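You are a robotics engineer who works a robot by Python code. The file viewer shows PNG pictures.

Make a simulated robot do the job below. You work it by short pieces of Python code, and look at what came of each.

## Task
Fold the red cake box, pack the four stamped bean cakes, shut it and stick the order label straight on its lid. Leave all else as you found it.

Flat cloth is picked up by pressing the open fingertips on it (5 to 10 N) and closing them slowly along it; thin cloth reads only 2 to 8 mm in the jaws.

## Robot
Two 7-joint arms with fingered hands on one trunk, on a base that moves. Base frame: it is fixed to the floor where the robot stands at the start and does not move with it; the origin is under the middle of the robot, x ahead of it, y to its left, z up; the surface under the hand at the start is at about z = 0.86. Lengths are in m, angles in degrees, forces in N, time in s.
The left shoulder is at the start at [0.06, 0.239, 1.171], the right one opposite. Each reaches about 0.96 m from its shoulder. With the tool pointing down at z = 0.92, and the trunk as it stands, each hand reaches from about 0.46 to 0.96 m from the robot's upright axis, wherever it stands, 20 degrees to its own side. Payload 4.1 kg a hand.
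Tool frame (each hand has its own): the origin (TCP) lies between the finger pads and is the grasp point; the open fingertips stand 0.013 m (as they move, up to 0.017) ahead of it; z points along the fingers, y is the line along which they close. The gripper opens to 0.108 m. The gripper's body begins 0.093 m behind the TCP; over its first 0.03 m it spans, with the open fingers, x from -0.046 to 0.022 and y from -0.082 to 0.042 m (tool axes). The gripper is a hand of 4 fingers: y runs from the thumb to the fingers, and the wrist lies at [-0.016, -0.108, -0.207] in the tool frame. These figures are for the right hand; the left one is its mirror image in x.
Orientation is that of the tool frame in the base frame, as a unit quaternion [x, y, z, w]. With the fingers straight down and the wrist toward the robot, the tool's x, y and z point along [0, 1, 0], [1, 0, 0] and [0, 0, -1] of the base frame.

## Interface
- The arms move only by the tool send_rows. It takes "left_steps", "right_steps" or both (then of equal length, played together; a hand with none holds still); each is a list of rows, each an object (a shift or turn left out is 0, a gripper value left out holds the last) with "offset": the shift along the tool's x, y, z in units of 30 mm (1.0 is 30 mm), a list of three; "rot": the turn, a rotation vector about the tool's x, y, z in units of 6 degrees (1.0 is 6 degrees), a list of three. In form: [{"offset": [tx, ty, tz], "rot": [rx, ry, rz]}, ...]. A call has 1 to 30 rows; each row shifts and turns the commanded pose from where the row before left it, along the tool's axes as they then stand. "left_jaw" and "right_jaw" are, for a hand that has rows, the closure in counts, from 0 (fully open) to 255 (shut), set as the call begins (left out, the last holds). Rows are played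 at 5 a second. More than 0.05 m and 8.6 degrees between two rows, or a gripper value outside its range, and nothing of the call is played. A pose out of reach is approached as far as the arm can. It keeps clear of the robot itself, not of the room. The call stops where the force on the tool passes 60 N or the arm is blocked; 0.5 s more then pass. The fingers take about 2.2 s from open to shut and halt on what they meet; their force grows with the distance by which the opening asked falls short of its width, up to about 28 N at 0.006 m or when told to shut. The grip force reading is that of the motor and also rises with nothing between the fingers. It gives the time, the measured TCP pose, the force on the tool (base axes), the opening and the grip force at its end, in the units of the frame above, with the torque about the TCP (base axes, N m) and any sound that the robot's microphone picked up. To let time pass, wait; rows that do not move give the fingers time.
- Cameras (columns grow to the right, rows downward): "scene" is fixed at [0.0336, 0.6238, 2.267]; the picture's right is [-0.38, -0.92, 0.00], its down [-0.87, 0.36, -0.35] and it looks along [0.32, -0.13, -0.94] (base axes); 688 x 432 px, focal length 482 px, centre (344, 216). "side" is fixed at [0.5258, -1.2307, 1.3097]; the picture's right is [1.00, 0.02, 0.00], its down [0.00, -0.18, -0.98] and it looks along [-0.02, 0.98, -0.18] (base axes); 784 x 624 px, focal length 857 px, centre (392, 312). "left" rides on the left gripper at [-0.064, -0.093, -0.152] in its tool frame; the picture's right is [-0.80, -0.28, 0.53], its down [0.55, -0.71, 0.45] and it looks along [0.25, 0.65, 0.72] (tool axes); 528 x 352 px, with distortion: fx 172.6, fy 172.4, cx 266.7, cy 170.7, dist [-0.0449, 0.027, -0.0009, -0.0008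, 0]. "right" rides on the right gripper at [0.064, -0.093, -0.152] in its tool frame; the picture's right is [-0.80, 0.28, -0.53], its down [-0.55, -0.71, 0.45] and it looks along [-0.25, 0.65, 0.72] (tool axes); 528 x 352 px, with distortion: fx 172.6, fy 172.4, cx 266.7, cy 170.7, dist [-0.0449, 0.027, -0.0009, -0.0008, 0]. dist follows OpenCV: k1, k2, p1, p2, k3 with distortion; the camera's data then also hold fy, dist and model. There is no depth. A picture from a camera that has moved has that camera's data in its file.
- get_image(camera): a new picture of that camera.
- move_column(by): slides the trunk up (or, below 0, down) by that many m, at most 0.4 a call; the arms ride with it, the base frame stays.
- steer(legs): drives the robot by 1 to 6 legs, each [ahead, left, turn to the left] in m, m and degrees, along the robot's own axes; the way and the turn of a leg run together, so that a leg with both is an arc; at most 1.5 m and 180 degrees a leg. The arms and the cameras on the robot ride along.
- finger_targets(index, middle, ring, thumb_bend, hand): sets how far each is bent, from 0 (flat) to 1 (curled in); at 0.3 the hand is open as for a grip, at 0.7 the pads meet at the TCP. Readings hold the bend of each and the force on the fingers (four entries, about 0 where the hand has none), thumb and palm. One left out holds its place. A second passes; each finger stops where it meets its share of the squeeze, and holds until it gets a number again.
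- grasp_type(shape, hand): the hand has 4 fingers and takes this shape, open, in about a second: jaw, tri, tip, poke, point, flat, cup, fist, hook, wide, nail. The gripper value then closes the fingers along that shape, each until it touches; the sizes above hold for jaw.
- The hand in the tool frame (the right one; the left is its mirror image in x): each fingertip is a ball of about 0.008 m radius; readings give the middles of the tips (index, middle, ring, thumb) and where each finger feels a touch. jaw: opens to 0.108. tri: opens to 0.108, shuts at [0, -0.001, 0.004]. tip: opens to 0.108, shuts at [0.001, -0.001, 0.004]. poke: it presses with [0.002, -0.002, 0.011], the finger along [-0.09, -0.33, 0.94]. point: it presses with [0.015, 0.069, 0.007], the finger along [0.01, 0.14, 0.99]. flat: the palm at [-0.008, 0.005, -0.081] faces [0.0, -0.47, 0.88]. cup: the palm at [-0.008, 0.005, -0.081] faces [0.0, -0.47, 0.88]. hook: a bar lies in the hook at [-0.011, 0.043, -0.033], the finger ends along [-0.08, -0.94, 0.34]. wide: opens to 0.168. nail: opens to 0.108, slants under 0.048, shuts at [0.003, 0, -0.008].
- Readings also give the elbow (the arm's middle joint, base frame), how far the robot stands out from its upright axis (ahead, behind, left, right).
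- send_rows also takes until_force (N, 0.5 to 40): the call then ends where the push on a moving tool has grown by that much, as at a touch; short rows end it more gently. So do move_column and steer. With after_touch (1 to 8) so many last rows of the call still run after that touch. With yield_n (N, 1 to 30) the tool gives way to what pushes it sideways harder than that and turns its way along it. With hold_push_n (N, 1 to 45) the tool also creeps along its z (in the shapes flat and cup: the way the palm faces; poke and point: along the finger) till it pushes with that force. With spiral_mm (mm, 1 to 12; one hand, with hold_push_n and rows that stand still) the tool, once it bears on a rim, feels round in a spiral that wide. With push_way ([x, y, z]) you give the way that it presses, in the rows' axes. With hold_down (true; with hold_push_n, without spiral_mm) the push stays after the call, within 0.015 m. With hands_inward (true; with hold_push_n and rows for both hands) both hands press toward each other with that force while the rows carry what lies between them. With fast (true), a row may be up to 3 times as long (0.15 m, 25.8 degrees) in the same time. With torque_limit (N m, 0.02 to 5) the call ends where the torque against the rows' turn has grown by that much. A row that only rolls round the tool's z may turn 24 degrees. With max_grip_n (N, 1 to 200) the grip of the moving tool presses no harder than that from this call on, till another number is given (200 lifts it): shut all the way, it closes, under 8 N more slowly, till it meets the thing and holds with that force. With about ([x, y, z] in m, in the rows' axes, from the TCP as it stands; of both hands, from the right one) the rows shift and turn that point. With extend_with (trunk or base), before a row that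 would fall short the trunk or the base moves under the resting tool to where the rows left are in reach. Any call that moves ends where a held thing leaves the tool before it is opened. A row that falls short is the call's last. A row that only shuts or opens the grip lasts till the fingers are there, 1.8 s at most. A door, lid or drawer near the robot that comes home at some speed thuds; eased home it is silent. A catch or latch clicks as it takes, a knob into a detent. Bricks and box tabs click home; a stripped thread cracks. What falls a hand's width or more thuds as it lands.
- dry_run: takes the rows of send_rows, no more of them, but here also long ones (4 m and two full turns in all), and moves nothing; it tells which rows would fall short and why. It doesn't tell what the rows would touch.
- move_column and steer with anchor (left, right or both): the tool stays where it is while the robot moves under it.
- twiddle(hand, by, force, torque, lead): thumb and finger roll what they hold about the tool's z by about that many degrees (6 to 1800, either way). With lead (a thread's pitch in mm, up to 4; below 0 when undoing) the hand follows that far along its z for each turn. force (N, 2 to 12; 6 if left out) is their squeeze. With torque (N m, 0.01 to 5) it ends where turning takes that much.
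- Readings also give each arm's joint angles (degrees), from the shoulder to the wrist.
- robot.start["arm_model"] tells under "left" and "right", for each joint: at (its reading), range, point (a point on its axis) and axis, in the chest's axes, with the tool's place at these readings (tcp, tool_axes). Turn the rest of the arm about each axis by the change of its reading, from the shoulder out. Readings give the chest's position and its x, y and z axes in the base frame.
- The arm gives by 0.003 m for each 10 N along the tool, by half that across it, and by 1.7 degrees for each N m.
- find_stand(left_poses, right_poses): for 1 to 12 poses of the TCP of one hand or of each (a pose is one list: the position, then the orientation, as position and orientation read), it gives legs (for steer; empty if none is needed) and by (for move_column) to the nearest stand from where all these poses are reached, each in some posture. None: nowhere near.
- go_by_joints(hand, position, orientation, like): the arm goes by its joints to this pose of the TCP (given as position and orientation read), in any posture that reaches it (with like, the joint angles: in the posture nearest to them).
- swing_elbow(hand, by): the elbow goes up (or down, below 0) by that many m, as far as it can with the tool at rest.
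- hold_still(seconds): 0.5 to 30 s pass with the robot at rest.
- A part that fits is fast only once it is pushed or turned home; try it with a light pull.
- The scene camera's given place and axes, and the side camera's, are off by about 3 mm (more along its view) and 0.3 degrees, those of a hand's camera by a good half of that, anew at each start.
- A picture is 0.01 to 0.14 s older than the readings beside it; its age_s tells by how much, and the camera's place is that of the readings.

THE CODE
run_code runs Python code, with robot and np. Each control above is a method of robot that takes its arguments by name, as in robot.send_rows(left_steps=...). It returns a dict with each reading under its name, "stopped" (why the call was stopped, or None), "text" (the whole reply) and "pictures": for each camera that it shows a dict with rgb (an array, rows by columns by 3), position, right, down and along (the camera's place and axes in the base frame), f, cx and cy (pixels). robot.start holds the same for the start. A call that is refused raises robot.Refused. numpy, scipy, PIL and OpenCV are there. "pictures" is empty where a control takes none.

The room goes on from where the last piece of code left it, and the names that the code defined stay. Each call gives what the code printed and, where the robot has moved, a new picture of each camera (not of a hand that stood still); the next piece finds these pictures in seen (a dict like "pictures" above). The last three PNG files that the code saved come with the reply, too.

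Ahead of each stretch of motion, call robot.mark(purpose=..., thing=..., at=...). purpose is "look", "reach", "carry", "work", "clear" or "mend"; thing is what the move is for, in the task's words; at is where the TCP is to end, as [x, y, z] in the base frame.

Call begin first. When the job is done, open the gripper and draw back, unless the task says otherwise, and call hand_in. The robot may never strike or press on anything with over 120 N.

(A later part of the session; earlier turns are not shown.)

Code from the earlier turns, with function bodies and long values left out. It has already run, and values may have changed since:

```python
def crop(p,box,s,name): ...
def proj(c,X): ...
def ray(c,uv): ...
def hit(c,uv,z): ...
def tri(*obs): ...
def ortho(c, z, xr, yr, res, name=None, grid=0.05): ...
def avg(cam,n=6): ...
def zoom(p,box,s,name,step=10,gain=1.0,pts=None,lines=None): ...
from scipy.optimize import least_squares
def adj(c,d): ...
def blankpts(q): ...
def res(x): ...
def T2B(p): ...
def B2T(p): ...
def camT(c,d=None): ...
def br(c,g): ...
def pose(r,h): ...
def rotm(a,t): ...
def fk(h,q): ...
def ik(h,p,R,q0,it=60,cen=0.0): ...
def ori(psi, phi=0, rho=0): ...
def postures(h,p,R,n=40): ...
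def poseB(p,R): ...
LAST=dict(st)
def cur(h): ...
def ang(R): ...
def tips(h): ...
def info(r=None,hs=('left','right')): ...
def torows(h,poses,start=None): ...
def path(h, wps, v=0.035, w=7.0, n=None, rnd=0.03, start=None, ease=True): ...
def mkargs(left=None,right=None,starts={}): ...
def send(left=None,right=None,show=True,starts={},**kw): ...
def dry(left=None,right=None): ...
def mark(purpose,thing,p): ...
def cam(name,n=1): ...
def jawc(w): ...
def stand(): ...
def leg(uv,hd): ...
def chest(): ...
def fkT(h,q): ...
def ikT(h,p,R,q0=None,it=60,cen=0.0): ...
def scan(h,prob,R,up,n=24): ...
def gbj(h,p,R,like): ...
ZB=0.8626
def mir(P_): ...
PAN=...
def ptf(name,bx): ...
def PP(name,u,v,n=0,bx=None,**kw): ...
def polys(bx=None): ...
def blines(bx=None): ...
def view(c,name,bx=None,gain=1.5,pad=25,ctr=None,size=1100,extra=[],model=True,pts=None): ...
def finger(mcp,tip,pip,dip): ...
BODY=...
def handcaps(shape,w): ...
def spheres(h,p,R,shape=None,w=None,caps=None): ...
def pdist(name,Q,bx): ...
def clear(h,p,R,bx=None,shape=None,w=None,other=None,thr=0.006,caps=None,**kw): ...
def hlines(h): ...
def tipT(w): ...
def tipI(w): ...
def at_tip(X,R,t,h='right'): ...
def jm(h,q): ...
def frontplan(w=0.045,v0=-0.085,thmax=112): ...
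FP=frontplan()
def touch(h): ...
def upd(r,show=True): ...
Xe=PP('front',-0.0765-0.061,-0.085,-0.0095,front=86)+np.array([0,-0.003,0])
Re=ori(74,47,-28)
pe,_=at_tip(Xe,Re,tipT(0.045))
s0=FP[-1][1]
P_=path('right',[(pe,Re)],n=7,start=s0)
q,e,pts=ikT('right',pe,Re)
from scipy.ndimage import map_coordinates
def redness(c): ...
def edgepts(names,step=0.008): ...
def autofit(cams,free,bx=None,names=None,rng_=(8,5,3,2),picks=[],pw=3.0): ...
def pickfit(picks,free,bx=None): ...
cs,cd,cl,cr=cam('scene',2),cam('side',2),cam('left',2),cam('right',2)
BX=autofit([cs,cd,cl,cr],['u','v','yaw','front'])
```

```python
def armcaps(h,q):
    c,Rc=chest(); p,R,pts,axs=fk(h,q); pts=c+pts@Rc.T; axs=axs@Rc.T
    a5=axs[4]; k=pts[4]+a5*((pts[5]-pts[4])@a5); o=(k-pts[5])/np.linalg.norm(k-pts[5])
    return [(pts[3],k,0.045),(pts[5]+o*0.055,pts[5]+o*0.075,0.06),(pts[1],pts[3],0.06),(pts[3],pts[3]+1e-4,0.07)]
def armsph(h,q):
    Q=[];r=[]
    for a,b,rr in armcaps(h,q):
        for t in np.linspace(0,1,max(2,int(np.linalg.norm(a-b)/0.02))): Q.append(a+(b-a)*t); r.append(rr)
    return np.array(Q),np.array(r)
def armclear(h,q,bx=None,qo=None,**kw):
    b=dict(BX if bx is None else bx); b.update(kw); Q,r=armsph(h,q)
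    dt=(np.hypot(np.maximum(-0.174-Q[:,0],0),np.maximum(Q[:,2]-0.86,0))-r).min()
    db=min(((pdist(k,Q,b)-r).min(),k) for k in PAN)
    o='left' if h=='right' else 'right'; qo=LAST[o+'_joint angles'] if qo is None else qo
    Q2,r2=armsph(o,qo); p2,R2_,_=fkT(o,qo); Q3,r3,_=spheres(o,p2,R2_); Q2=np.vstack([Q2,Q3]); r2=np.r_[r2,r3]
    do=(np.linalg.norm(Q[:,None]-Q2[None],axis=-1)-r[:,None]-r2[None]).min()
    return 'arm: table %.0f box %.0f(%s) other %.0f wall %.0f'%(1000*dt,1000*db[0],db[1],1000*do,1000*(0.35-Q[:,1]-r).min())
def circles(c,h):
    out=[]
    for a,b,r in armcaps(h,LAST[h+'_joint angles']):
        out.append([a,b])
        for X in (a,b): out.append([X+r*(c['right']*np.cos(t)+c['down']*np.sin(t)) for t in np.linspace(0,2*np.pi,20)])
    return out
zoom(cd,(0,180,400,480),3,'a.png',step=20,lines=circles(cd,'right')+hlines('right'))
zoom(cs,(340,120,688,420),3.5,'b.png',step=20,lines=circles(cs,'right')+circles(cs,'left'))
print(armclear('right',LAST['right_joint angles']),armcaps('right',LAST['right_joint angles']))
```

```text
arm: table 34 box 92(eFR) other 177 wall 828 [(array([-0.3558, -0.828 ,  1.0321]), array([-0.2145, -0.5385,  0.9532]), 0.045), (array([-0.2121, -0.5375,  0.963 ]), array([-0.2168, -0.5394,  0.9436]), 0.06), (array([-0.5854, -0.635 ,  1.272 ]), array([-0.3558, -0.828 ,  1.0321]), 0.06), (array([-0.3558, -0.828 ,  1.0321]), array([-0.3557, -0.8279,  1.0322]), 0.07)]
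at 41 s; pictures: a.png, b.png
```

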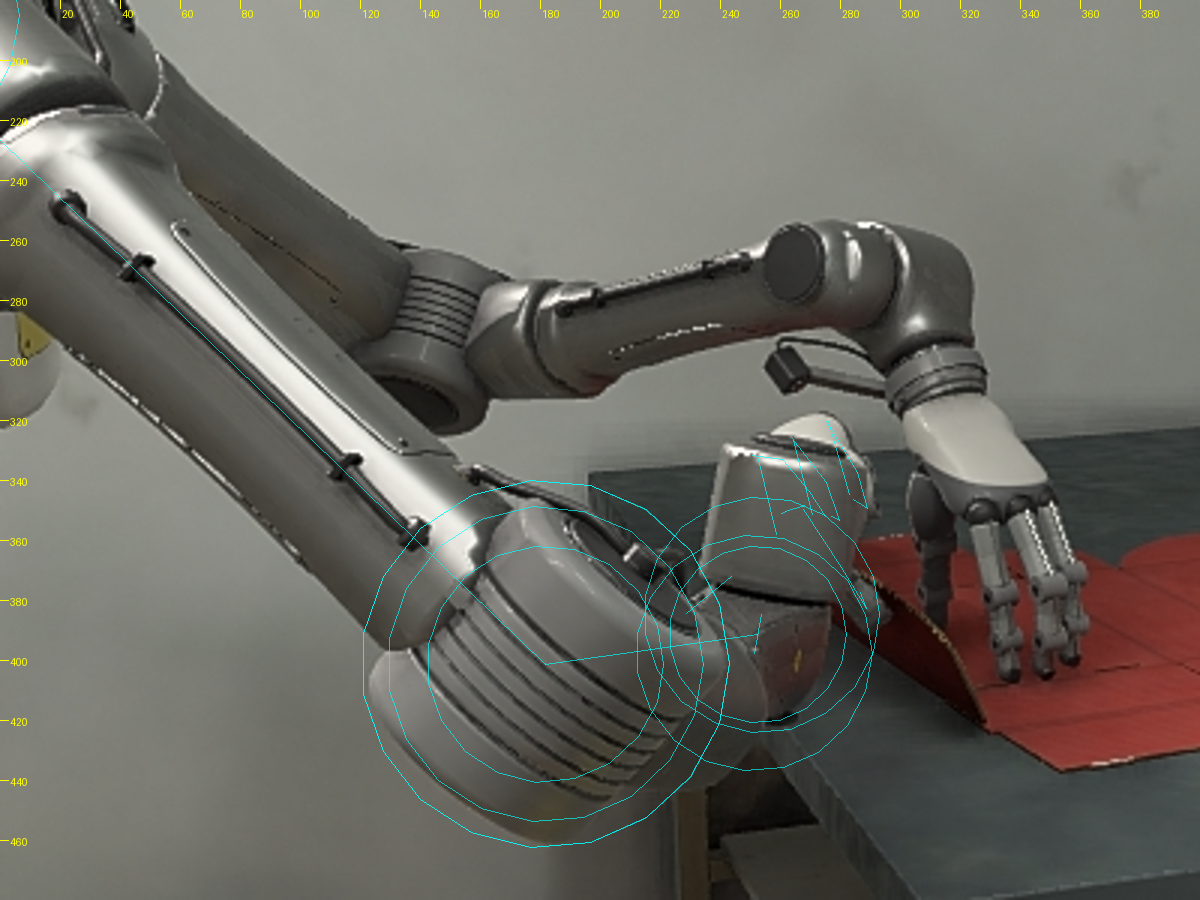

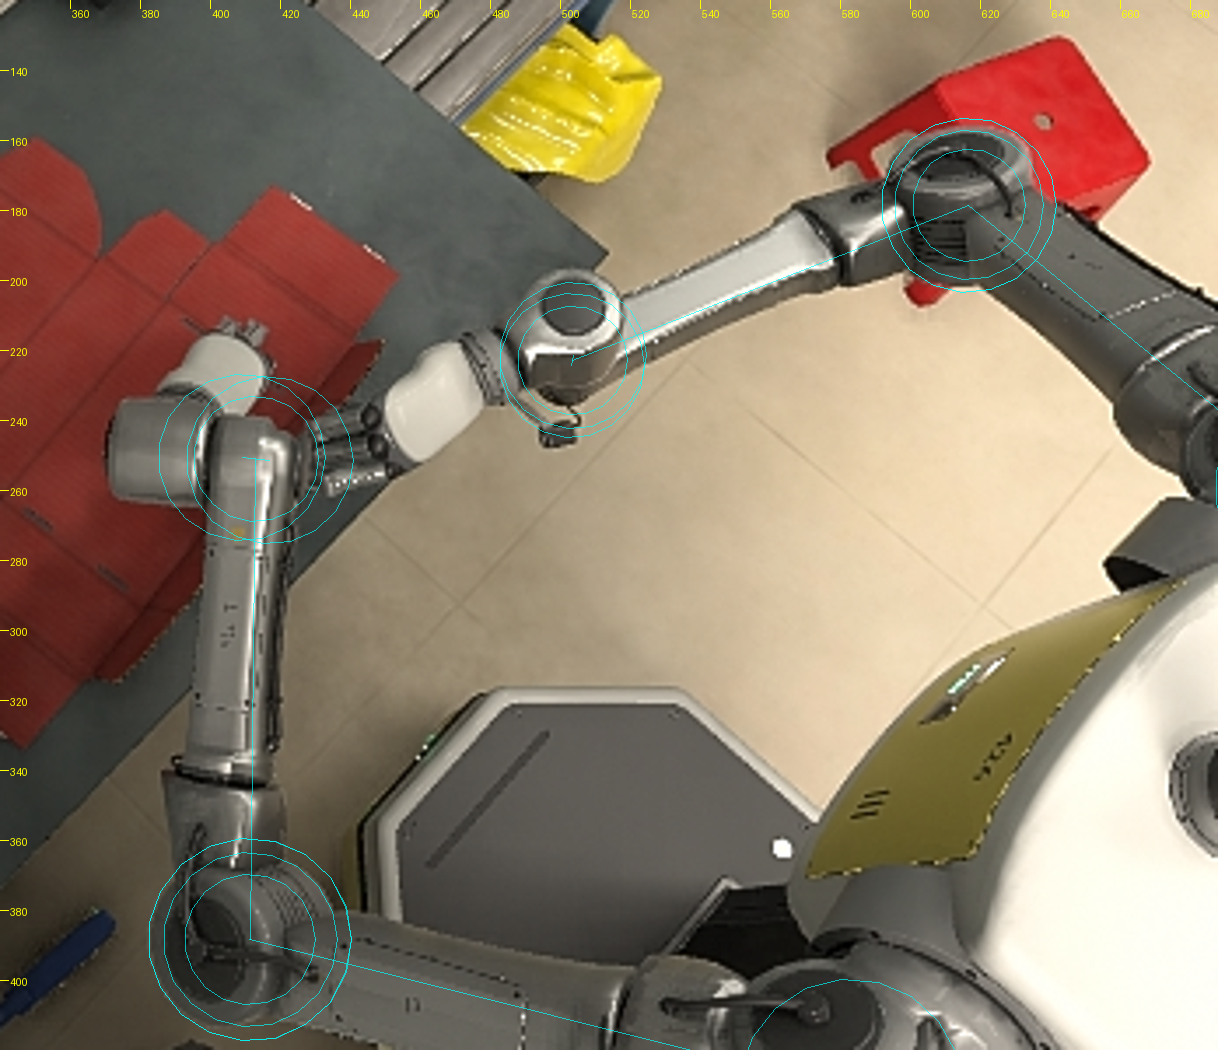

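```python
def armcaps(h,q):
    c,Rc=chest(); p,R,pts,axs=fk(h,q); pts=c+pts@Rc.T; axs=axs@Rc.T
    a5=axs[4]; k=pts[4]+a5*((pts[5]-pts[4])@a5); o=(k-pts[5])/np.linalg.norm(k-pts[5])
    return [(pts[3],k,0.04),(pts[5]-o*0.01,pts[5]+o*0.07,0.046),(pts[1],pts[3],0.06),(pts[3],pts[3]+1e-4,0.07)]
BODY[4]=((-0.016,-0.108,-0.207),(-0.016,-0.115,-0.216),0.047)
def bori(psi,phi=0,rho=0): return ori(psi+BX['yaw'],phi,rho)
RL=bori(-88,1.3); pl=PP('base',0.03,0.035); pl[2]=0.8745
p,R=cur('left')
PL=path('left',[(p+[0,0,0.018],R),(pl+[0,0,0.018],RL),(pl+[0,0,0.001],RL)],v=0.022,rnd=0.012)
pr,Rr=cur('right'); Rn=bori(68,36,-12)
X=PP('front',-0.0765-0.060,-0.085,-0.0095,front=42)
PR=path('right',[at_tip(X,Rn,tipT(0.045))],n=len(PL))
print(clear('left',*PL[-1],other=PR[-1]),clear('right',*PR[-1],front=42,other=PL[-1],thr=0.012))
mark('mend','red cake box',pl)
r=send(left=PL,right=PR,show=False)
r=send(left=[cur('left')]*5,hold_push_n=12,hold_down=True)
print(touch('left'),touch('right'))
def look(free,names=None,show='scd',n=2,fit=True,picks=[]):
    global cs,cd,cl,cr,BX
    cs,cd,cl,cr=cam('scene',n),cam('side',n),cam('left',n),cam('right',n)
    if fit: BX=autofit([cs,cd,cl,cr],free,names=names)
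BX['front']=55
look(['u','v','yaw','front'])
view(cs,'a.png'); view(cd,'b.png'); view(cl,'c.png',size=1300)
```

```text
i3-base 2, m3-base 2, t3-base 1, t3-table 4, | other i1-r1 113 t1-front 3, t2-front -3, t3-front 1, t1-eFR 5, t2-eFR -1, t3-eFR 10, | other r1-i1 113
t 44.3 stopped: None
  > left joints allow a turn about the tool's z of: [80.0, -120.0]
l p [ 0.0138 -0.2254  0.8732] ang [-82.2   1.9   0.4] F [-2.4  1.6 12.6] w 0.104 ff [0.0, 8.2, 0.0, 0.0, 3.9, 0.0] q [ 44  36 -34  82  81 -74 -49] elb [-0.31  0.01  1.07]
r p [-0.1254 -0.3325  0.9058] ang [ 74.4  35.6 -12.2] F [ 0.9 -0.   0.3] w 0.0453 ff [0.1, 0.0, 0.1, 0.1, 0.1, 0.0] q [ 43  41 -77 102 -21  -2  61] elb [-0.33 -0.83  1.06]
[None, array([ 0.0319, -0.2874,  0.8623]), None, array([ 0.0107, -0.1603,  0.8641])] []
{'u': 0.0015, 'v': -0.2614, 'yaw': 7.5, 'front': 48.3} n 601 med 0.36
a.png box (244, 132, 474, 357) scale 5.0
b.png box (219, 328, 541, 460) scale 3.5
c.png box (47, 16, 528, 352) scale 2.5
at 44 s; pictures: scene, right, left, side, a.png, b.png, c.png
```

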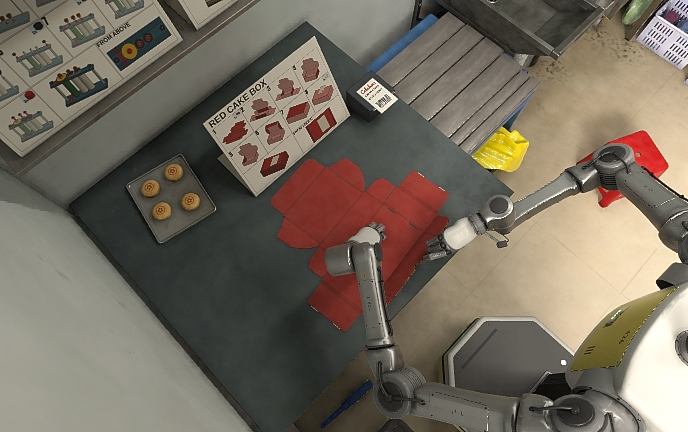

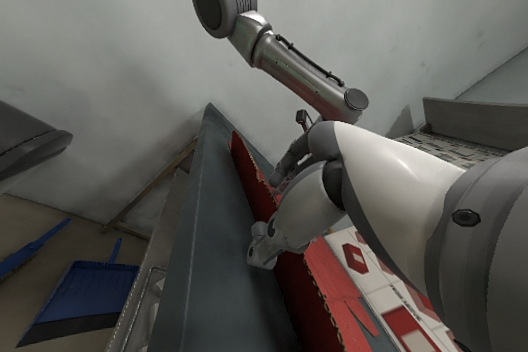

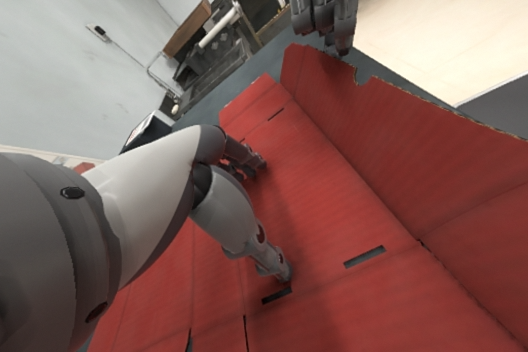

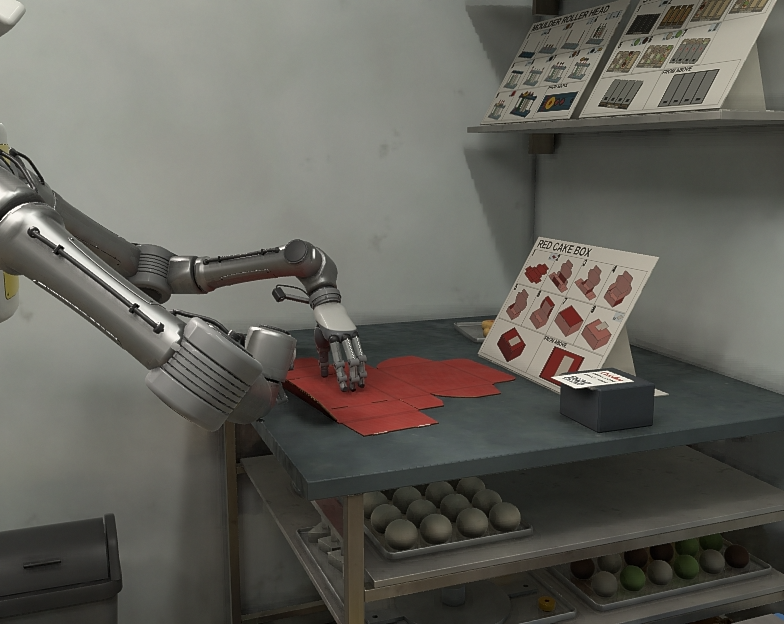

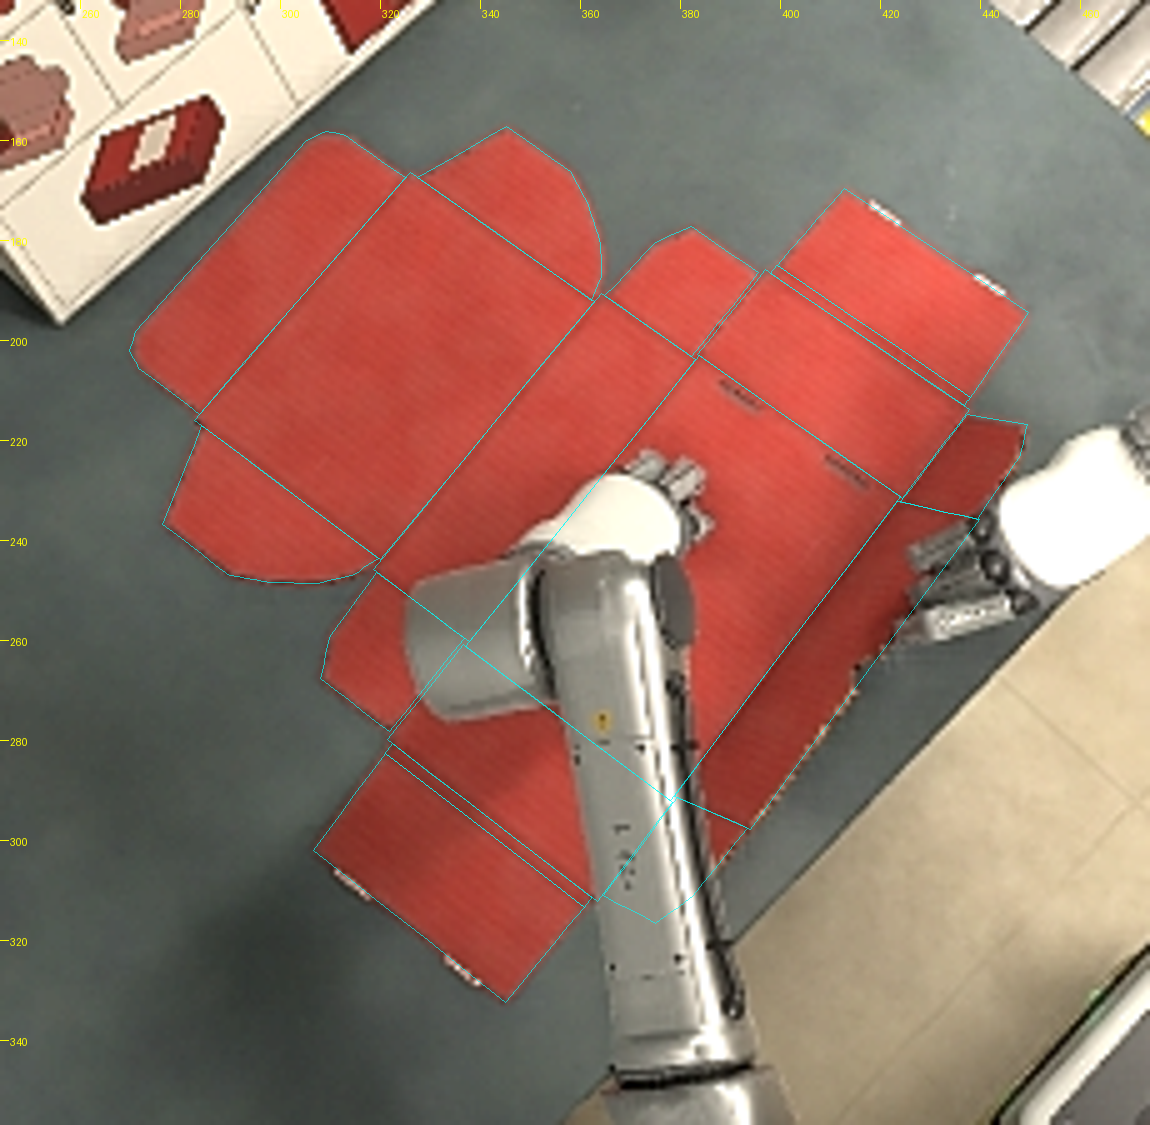

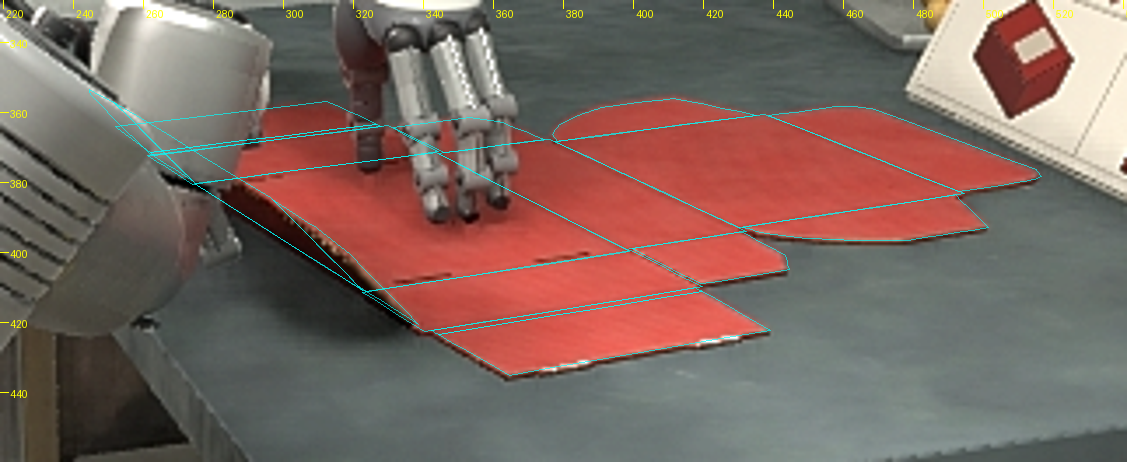

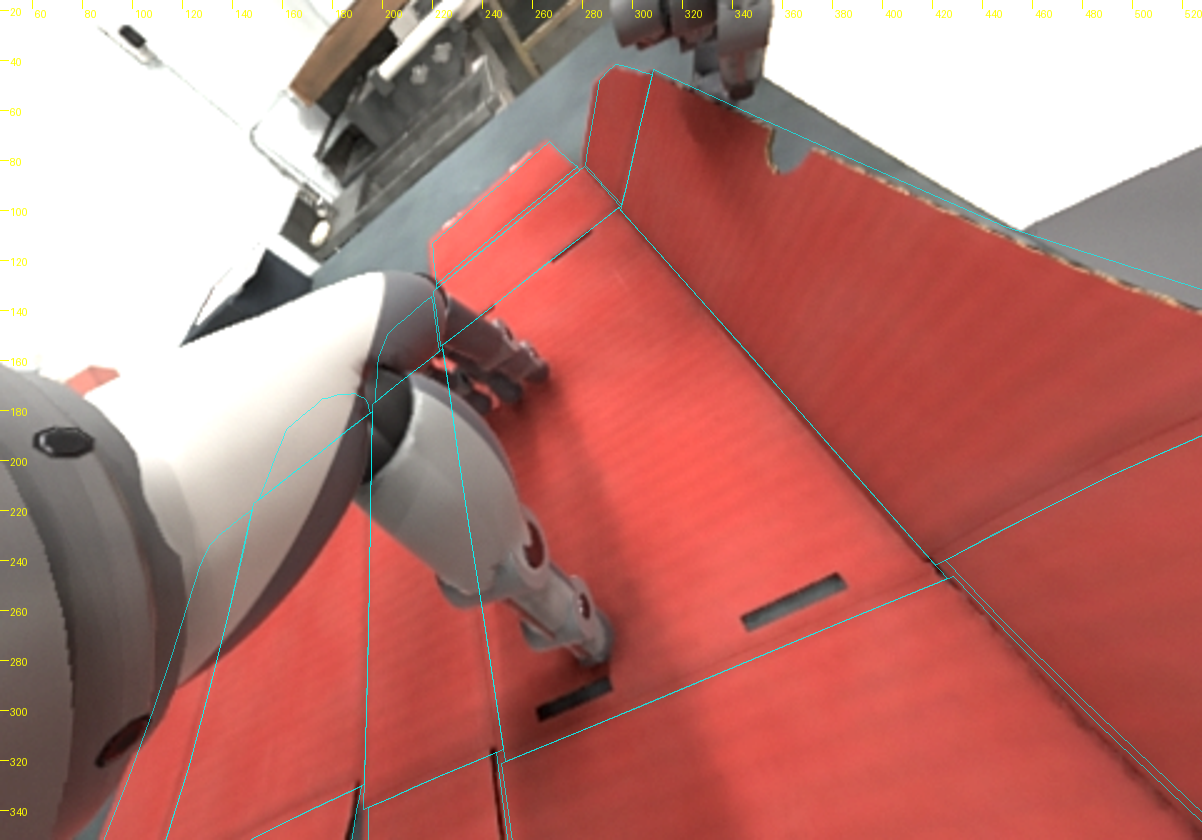

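```python
def smooth(k): k=np.clip(k,0,1); return k*k*(3-2*k)
def frontplan2(thmax=135,w=0.045):
    out=[]
    for th in list(np.arange(48,thmax,7.0))+[thmax]:
        k=smooth((th-48)/80)
        R=bori(68+14*k,42-2*k,-8+6*k); X=PP('front',-0.0765-0.061,-0.088-0.008*k,-0.0105,front=th); out.append((th,at_tip(X,R,tipT(w))))
    return out
q=LAST['right_joint angles']
FP=frontplan2()
for th,(p,R) in FP:
    q,e,pts=ikT('right',p,R,q,it=30)
    print(th,clear('right',p,R,w=0.045,front=th,thr=0.014),jm('right',q),armclear('right',q,front=th))
```

```text
48.0 t1-front 4, t2-front 0, t3-front 1, t1-eFR 5, t2-eFR 1, t3-eFR 11, | other r1-palm 103 j4:49 arm: table 28 box 89(eFR) other 271 wall 853
55.0 t1-front 5, t2-front 2, t3-front 1, t1-eFR 6, t2-eFR 2, t3-eFR 11, | other r1-palm 99 j4:50 arm: table 33 box 90(eFR) other 269 wall 853
62.0 t1-front 6, t2-front 3, t3-front 1, t1-eFR 7, t2-eFR 3, t3-eFR 10, | other r1-palm 95 j4:51 arm: table 38 box 89(eFR) other 266 wall 853
69.0 t1-front 8, t2-front 4, t3-front 1, t1-eFR 8, t2-eFR 4, t3-eFR 9, | other r1-palm 91 j4:52 arm: table 43 box 88(eFR) other 262 wall 854
76.0 t1-front 9, t2-front 5, t3-front 1, t1-eFR 9, t2-eFR 5, t3-eFR 8, | other r1-palm 86 j4:54 arm: table 47 box 86(eFR) other 258 wall 854
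83.0 t1-front 11, t2-front 4, t3-front 1, t1-eFR 10, t2-eFR 5, t3-eFR 7, | other r1-palm 82 j4:56 arm: table 50 box 84(eFR) other 253 wall 855
90.0 t1-front 12, t2-front 3, t3-front 1, t1-eFR 11, t2-eFR 3, t3-eFR 5, | other i2-palm 77 j4:59 arm: table 53 box 82(iR) other 248 wall 855
97.0 t1-front 13, t2-front 2, t3-front 1, t1-eFR 11, t2-eFR 2, t3-eFR 4, | other i2-palm 72 j2:61 arm: table 54 box 75(iR) other 243 wall 855
104.0 t2-front 1, t3-front 1, t1-eFR 12, t2-eFR 1, t3-eFR 3, | other i2-palm 67 j2:60 arm: table 55 box 68(iR) other 239 wall 855
111.0 t2-front -0, t3-front 1, t1-eFR 13, t2-eFR -0, t3-eFR 2, | other i2-palm 61 j2:59 arm: table 55 box 63(iR) other 234 wall 854
118.0 t2-front -1, t3-front 1, t2-eFR -1, t3-eFR 1, | other i2-palm 56 j2:58 arm: table 54 box 58(iR) other 230 wall 853
125.0 t2-front -2, t3-front 0, t2-eFR -2, t3-eFR -0, | other i2-palm 51 j2:57 arm: table 51 box 54(iR) other 227 wall 852
132.0 t2-front -3, t3-front -1, t2-eFR -3, t3-eFR -1, | other i2-palm 46 j2:56 arm: table 48 box 49(iR) other 224 wall 851
135 t2-front -3, t3-front -1, t2-eFR -3, t3-eFR -1, | other i2-palm 44 j2:55 arm: table 46 box 47(iR) other 223 wall 851
at 44 s; pictures: none, as the robot has not moved
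```

```python
def frontplan2(thmax=135,w=0.045,th0=48):
    out=[]
    for th in list(np.arange(th0,thmax,7.0))+[thmax]:
        k=smooth((th-48)/80)
        R=bori(68+10*k,42-2*k,-8+8*k); X=PP('front',-0.0765-0.062,-0.070,-0.0105,front=th); out.append((th,at_tip(X,R,tipT(w))))
    return out
FP=frontplan2()
for th,(p,R) in FP[::4]+FP[-1:]: print(th,clear('right',p,R,w=0.045,front=th,thr=0.014))
P_=path('right',[FP[0][1]],v=0.008,w=4)+[a for th,a in FP[1:]]
mark('work','front wall of the box',P_[-1][0])
r=send(right=P_,until_force=6)
print(tips('right'),touch('right'))
BX['front']=135
look(['u','v','yaw','front'])
view(cd,'b.png'); view(cl,'c.png',size=1300)
```

```text
48.0 t1-front 3, t2-front 0, t3-front 1, t1-eFR 8, t2-eFR 10, | other r1-palm 93
76.0 t1-front 8, t2-front 5, t3-front 1, t1-eFR 12, t2-eFR 13, | other r1-palm 73
104.0 t1-front 12, t2-front 2, t3-front 1, | other r1-palm 49
132.0 t2-front -1, t3-front 1, | other i2-palm 25
135 t2-front -2, t3-front 0, | other i2-palm 22
t 49.5 stopped: None
  > right joints allow a turn about the tool's z of: [200.0, -270.0]
l p [ 0.0146 -0.226   0.8735] ang [-81.8   1.5   0.6] F [ 1.9  1.2 11.6] w 0.1021 ff [0.0, 6.0, 0.1, 0.0, 5.8, 0.0] q [ 44  36 -35  82  81 -73 -48] elb [-0.31  0.01  1.07]
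r p [-0.0279 -0.3053  0.9281] ang [85.2 40.2 -0. ] F [-3.2  0.6  1.9] w 0.045 ff [0.0, 0.0, 0.1, 0.0, 3.4, 0.0] q [ 56  32 -80  71  -7  32  66] elb [-0.26 -0.76  1.1 ]
[[-0.0258 -0.2874  0.9534]
 [-0.0213 -0.3419  0.9646]
 [-0.0043 -0.3523  0.9689]
 [-0.0296 -0.3345  0.915 ]] [None, None, None, array([-0.0223, -0.356 ,  0.9039])]
{'u': 0.002, 'v': -0.263, 'yaw': 8.4, 'front': 123.3} n 685 med 0.41
b.png box (225, 321, 541, 460) scale 3.5
c.png box (50, 48, 528, 352) scale 2.5
at 49 s; pictures: scene, right, side, b.png, c.png
```

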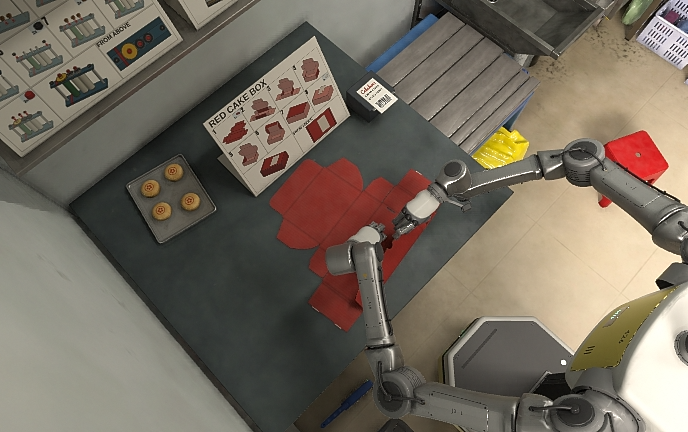

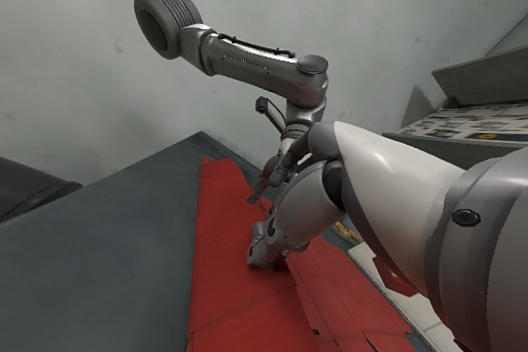

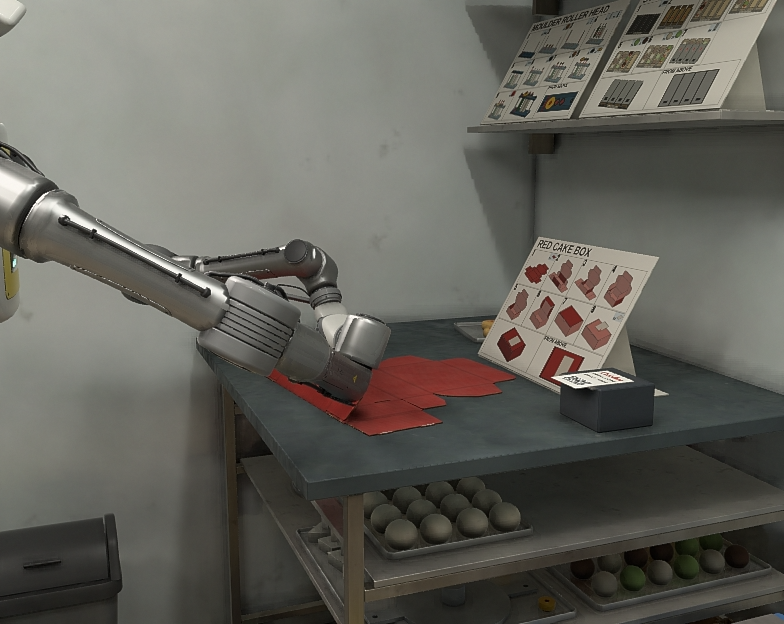

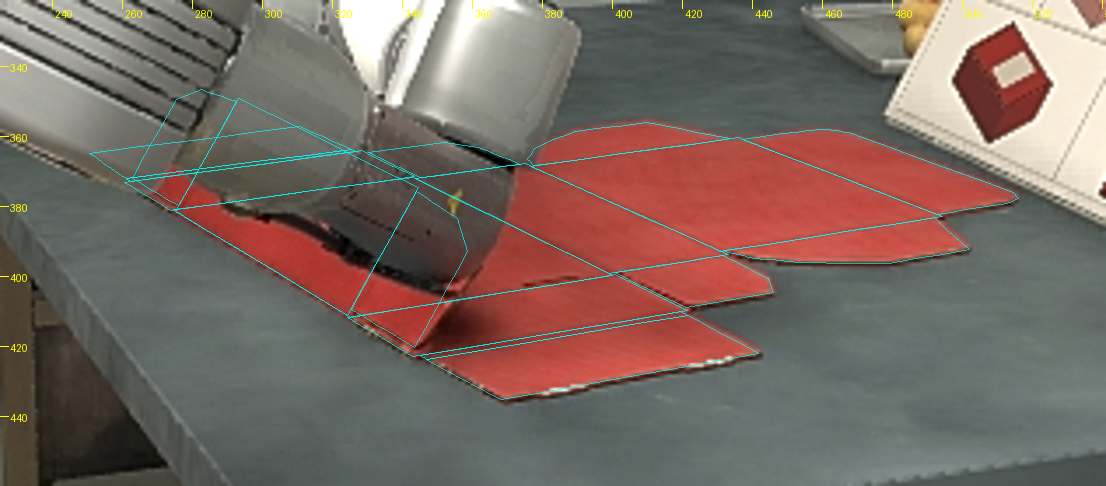

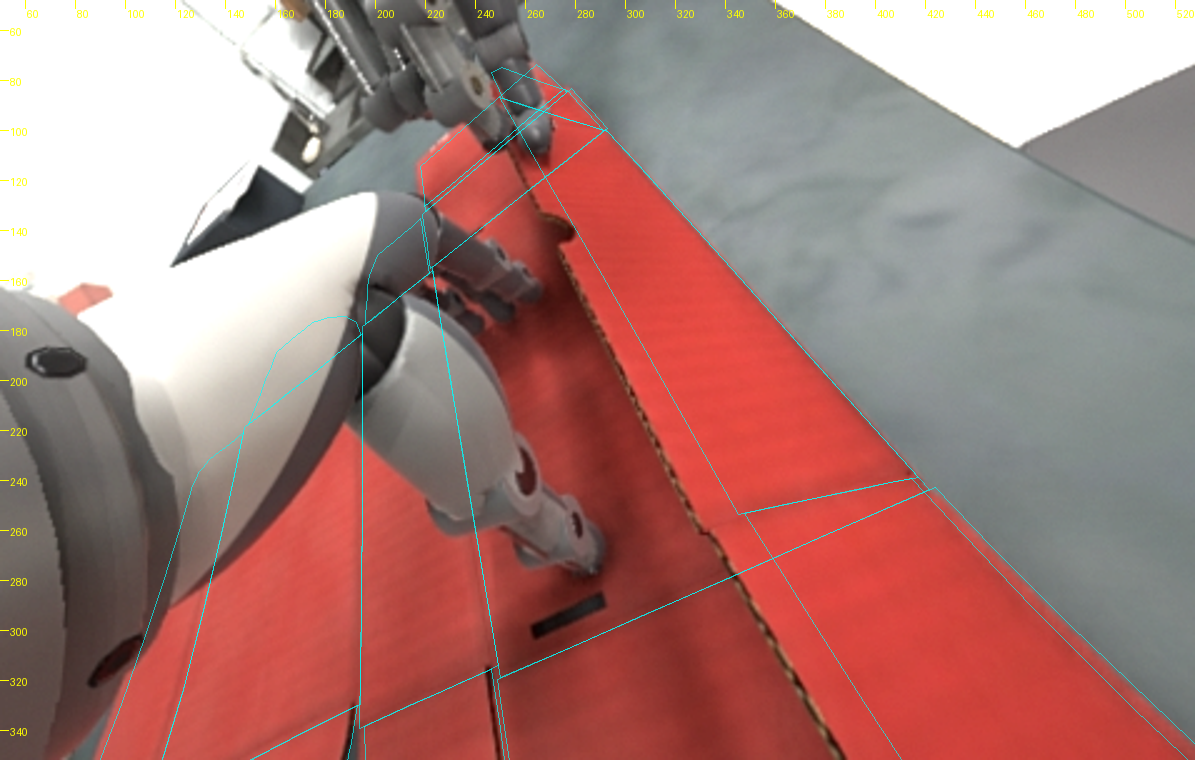

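```python
BX['front']=138
P_=[]
for th,ph in [(141,37),(146,34),(151,31),(155,29)]:
    R=bori(79,ph,0); X=PP('front',-0.0765-0.060,-0.072,-0.0105,front=th); P_.append(at_tip(X,R,tipT(0.045)))
print(clear('right',*P_[-1],front=155,thr=0.012)); print(clear('left',*cur('left'),front=157,thr=0.012))
mark('work','front wall of the box',P_[-1][0])
r=send(right=P_,until_force=4)
print(tips('right'),touch('right'),touch('left'))
cl=cam('left',2); BX['front']=155; view(cl,'c.png',size=1300)
```

```text
t2-front -0, t3-front 1, | other i2-i1 6
i3-base 0, m3-base 0, r3-base 4, t3-base -1, i2-front 6, i3-front 8, t3-table 2, | other palm-i2 21
t 50.7 stopped: stopped in row 2 (right hand): the force on the tool changed by as much as was asked; the commanded pose now lies on the row's line, as far along as the tool got
  > right joints allow a turn about the tool's z of: [200.0, -360.0]
  > stopped in row 2 (right hand): the force on the tool changed by as much as was asked; the commanded pose now lies on the row's line, as far along as the tool got
l p [ 0.0142 -0.2262  0.8737] ang [-82.1   1.5   0.4] F [ 1.9  0.7 12.4] w 0.1017 ff [0.1, 6.1, 0.0, 0.0, 5.9, 0.1] q [ 44  36 -35  82  81 -74 -48] elb [-0.31  0.01  1.07]
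r p [-0.0262 -0.3076  0.9244] ang [86.9 37.8  0. ] F [-1.7 -0.4  3. ] w 0.0454 ff [0.0, 0.1, 0.1, 0.1, 3.6, 0.1] q [ 59  32 -82  69  -8  34  68] elb [-0.26 -0.75  1.11]
[[-0.0247 -0.2887  0.9489]
 [-0.0185 -0.3425  0.9624]
 [-0.0012 -0.3521  0.9671]
 [-0.0257 -0.3379  0.9125]] [None, None, None, array([-0.0185, -0.3602,  0.9014])] [None, array([ 0.0315, -0.2872,  0.8622]), None, array([ 0.0096, -0.161 ,  0.8623])]
c.png box (45, 49, 528, 352) scale 2.5
at 51 s; pictures: scene, right, side, c.png
```

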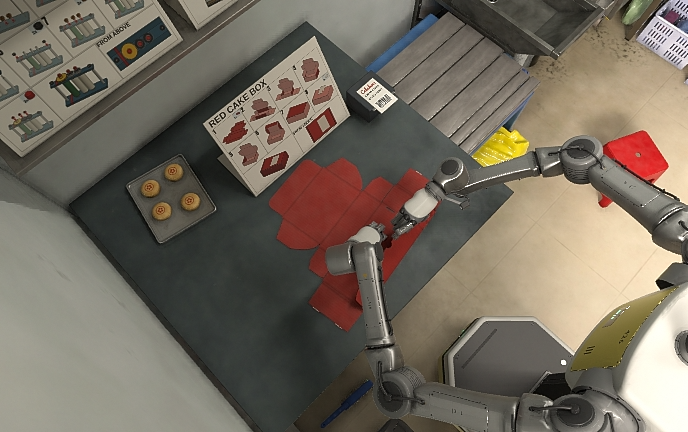

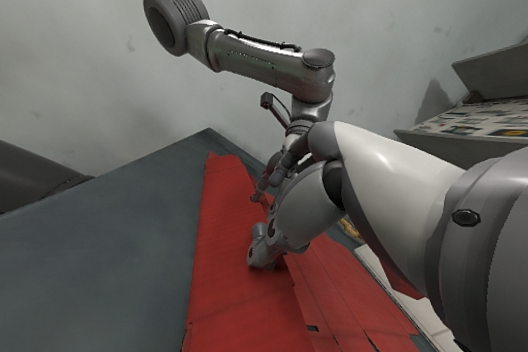

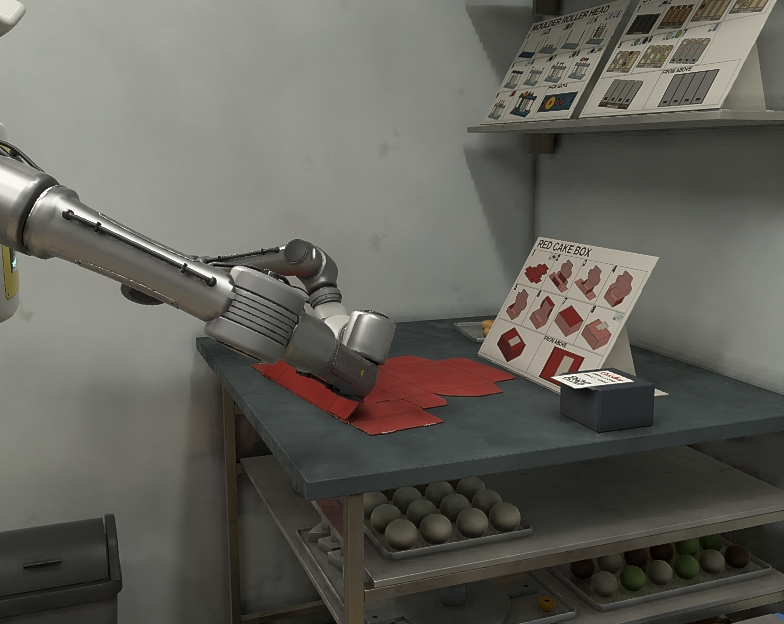

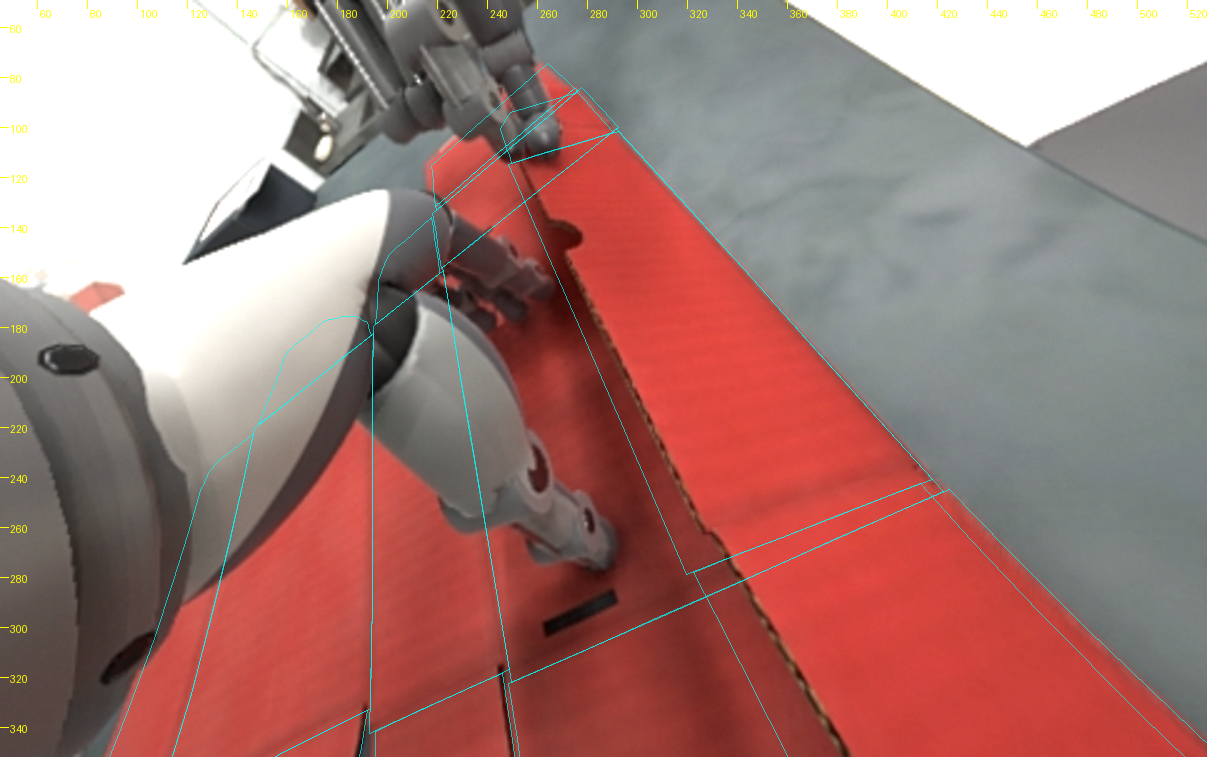

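```python
W=[]
for th,v0,ph,ps in [(128,-0.072,38,78),(112,-0.072,38,76),(96,-0.074,37,73),(80,-0.08,36,68),(66,-0.10,35,62)]:
    W.append(at_tip(PP('front',-0.0765-0.060,v0,-0.0105,front=th),bori(ps,ph,0),tipT(0.045)))
W.append(at_tip(PP('front',-0.0765-0.056,-0.165,-0.012,front=62),bori(55,35,0),tipT(0.045)))
print(clear('right',*W[-1],front=75,thr=0.014))
mark('reach','right front ear',W[-1][0])
r=send(right=path('right',W,v=0.018,rnd=0.01))
BX['front']=76
look(['u','v','yaw','front'])
view(cs,'a.png'); view(cd,'b.png'); view(cl,'c.png',size=1300)
```

```text
i3-front 5, i3-eFR 4, m2-eFR 7, m3-eFR 8, r2-eFR 13, r3-eFR 14, | other i2-i1 125
t 54.6 stopped: None
  > right joints allow a turn about the tool's z of: [140.0, -280.0]
l p [ 0.0141 -0.2258  0.8737] ang [-82.1   1.4   0.4] F [ 0.2  3.5 11.9] w 0.1012 ff [0.1, 8.6, 0.0, 0.0, 4.1, 0.1] q [ 44  36 -35  82  81 -74 -48] elb [-0.31  0.01  1.07]
r p [-0.0724 -0.416   0.9142] ang [63.6 35.3  0.4] F [-0.9 -0.6 -0.1] w 0.0465 ff [0.0, 0.0, 0.0, 0.1, 0.0, 0.0] q [ 41  49 -72 100 -14   3  70] elb [-0.35 -0.87  1.09]
{'u': 0.0044, 'v': -0.2638, 'yaw': 9.2, 'front': 74.4} n 627 med 0.43
a.png box (243, 132, 472, 357) scale 5.0
b.png box (225, 320, 541, 460) scale 3.5
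c.png box (44, 22, 528, 352) scale 2.5
at 56 s; pictures: scene, right, side, a.png, b.png, c.png
```

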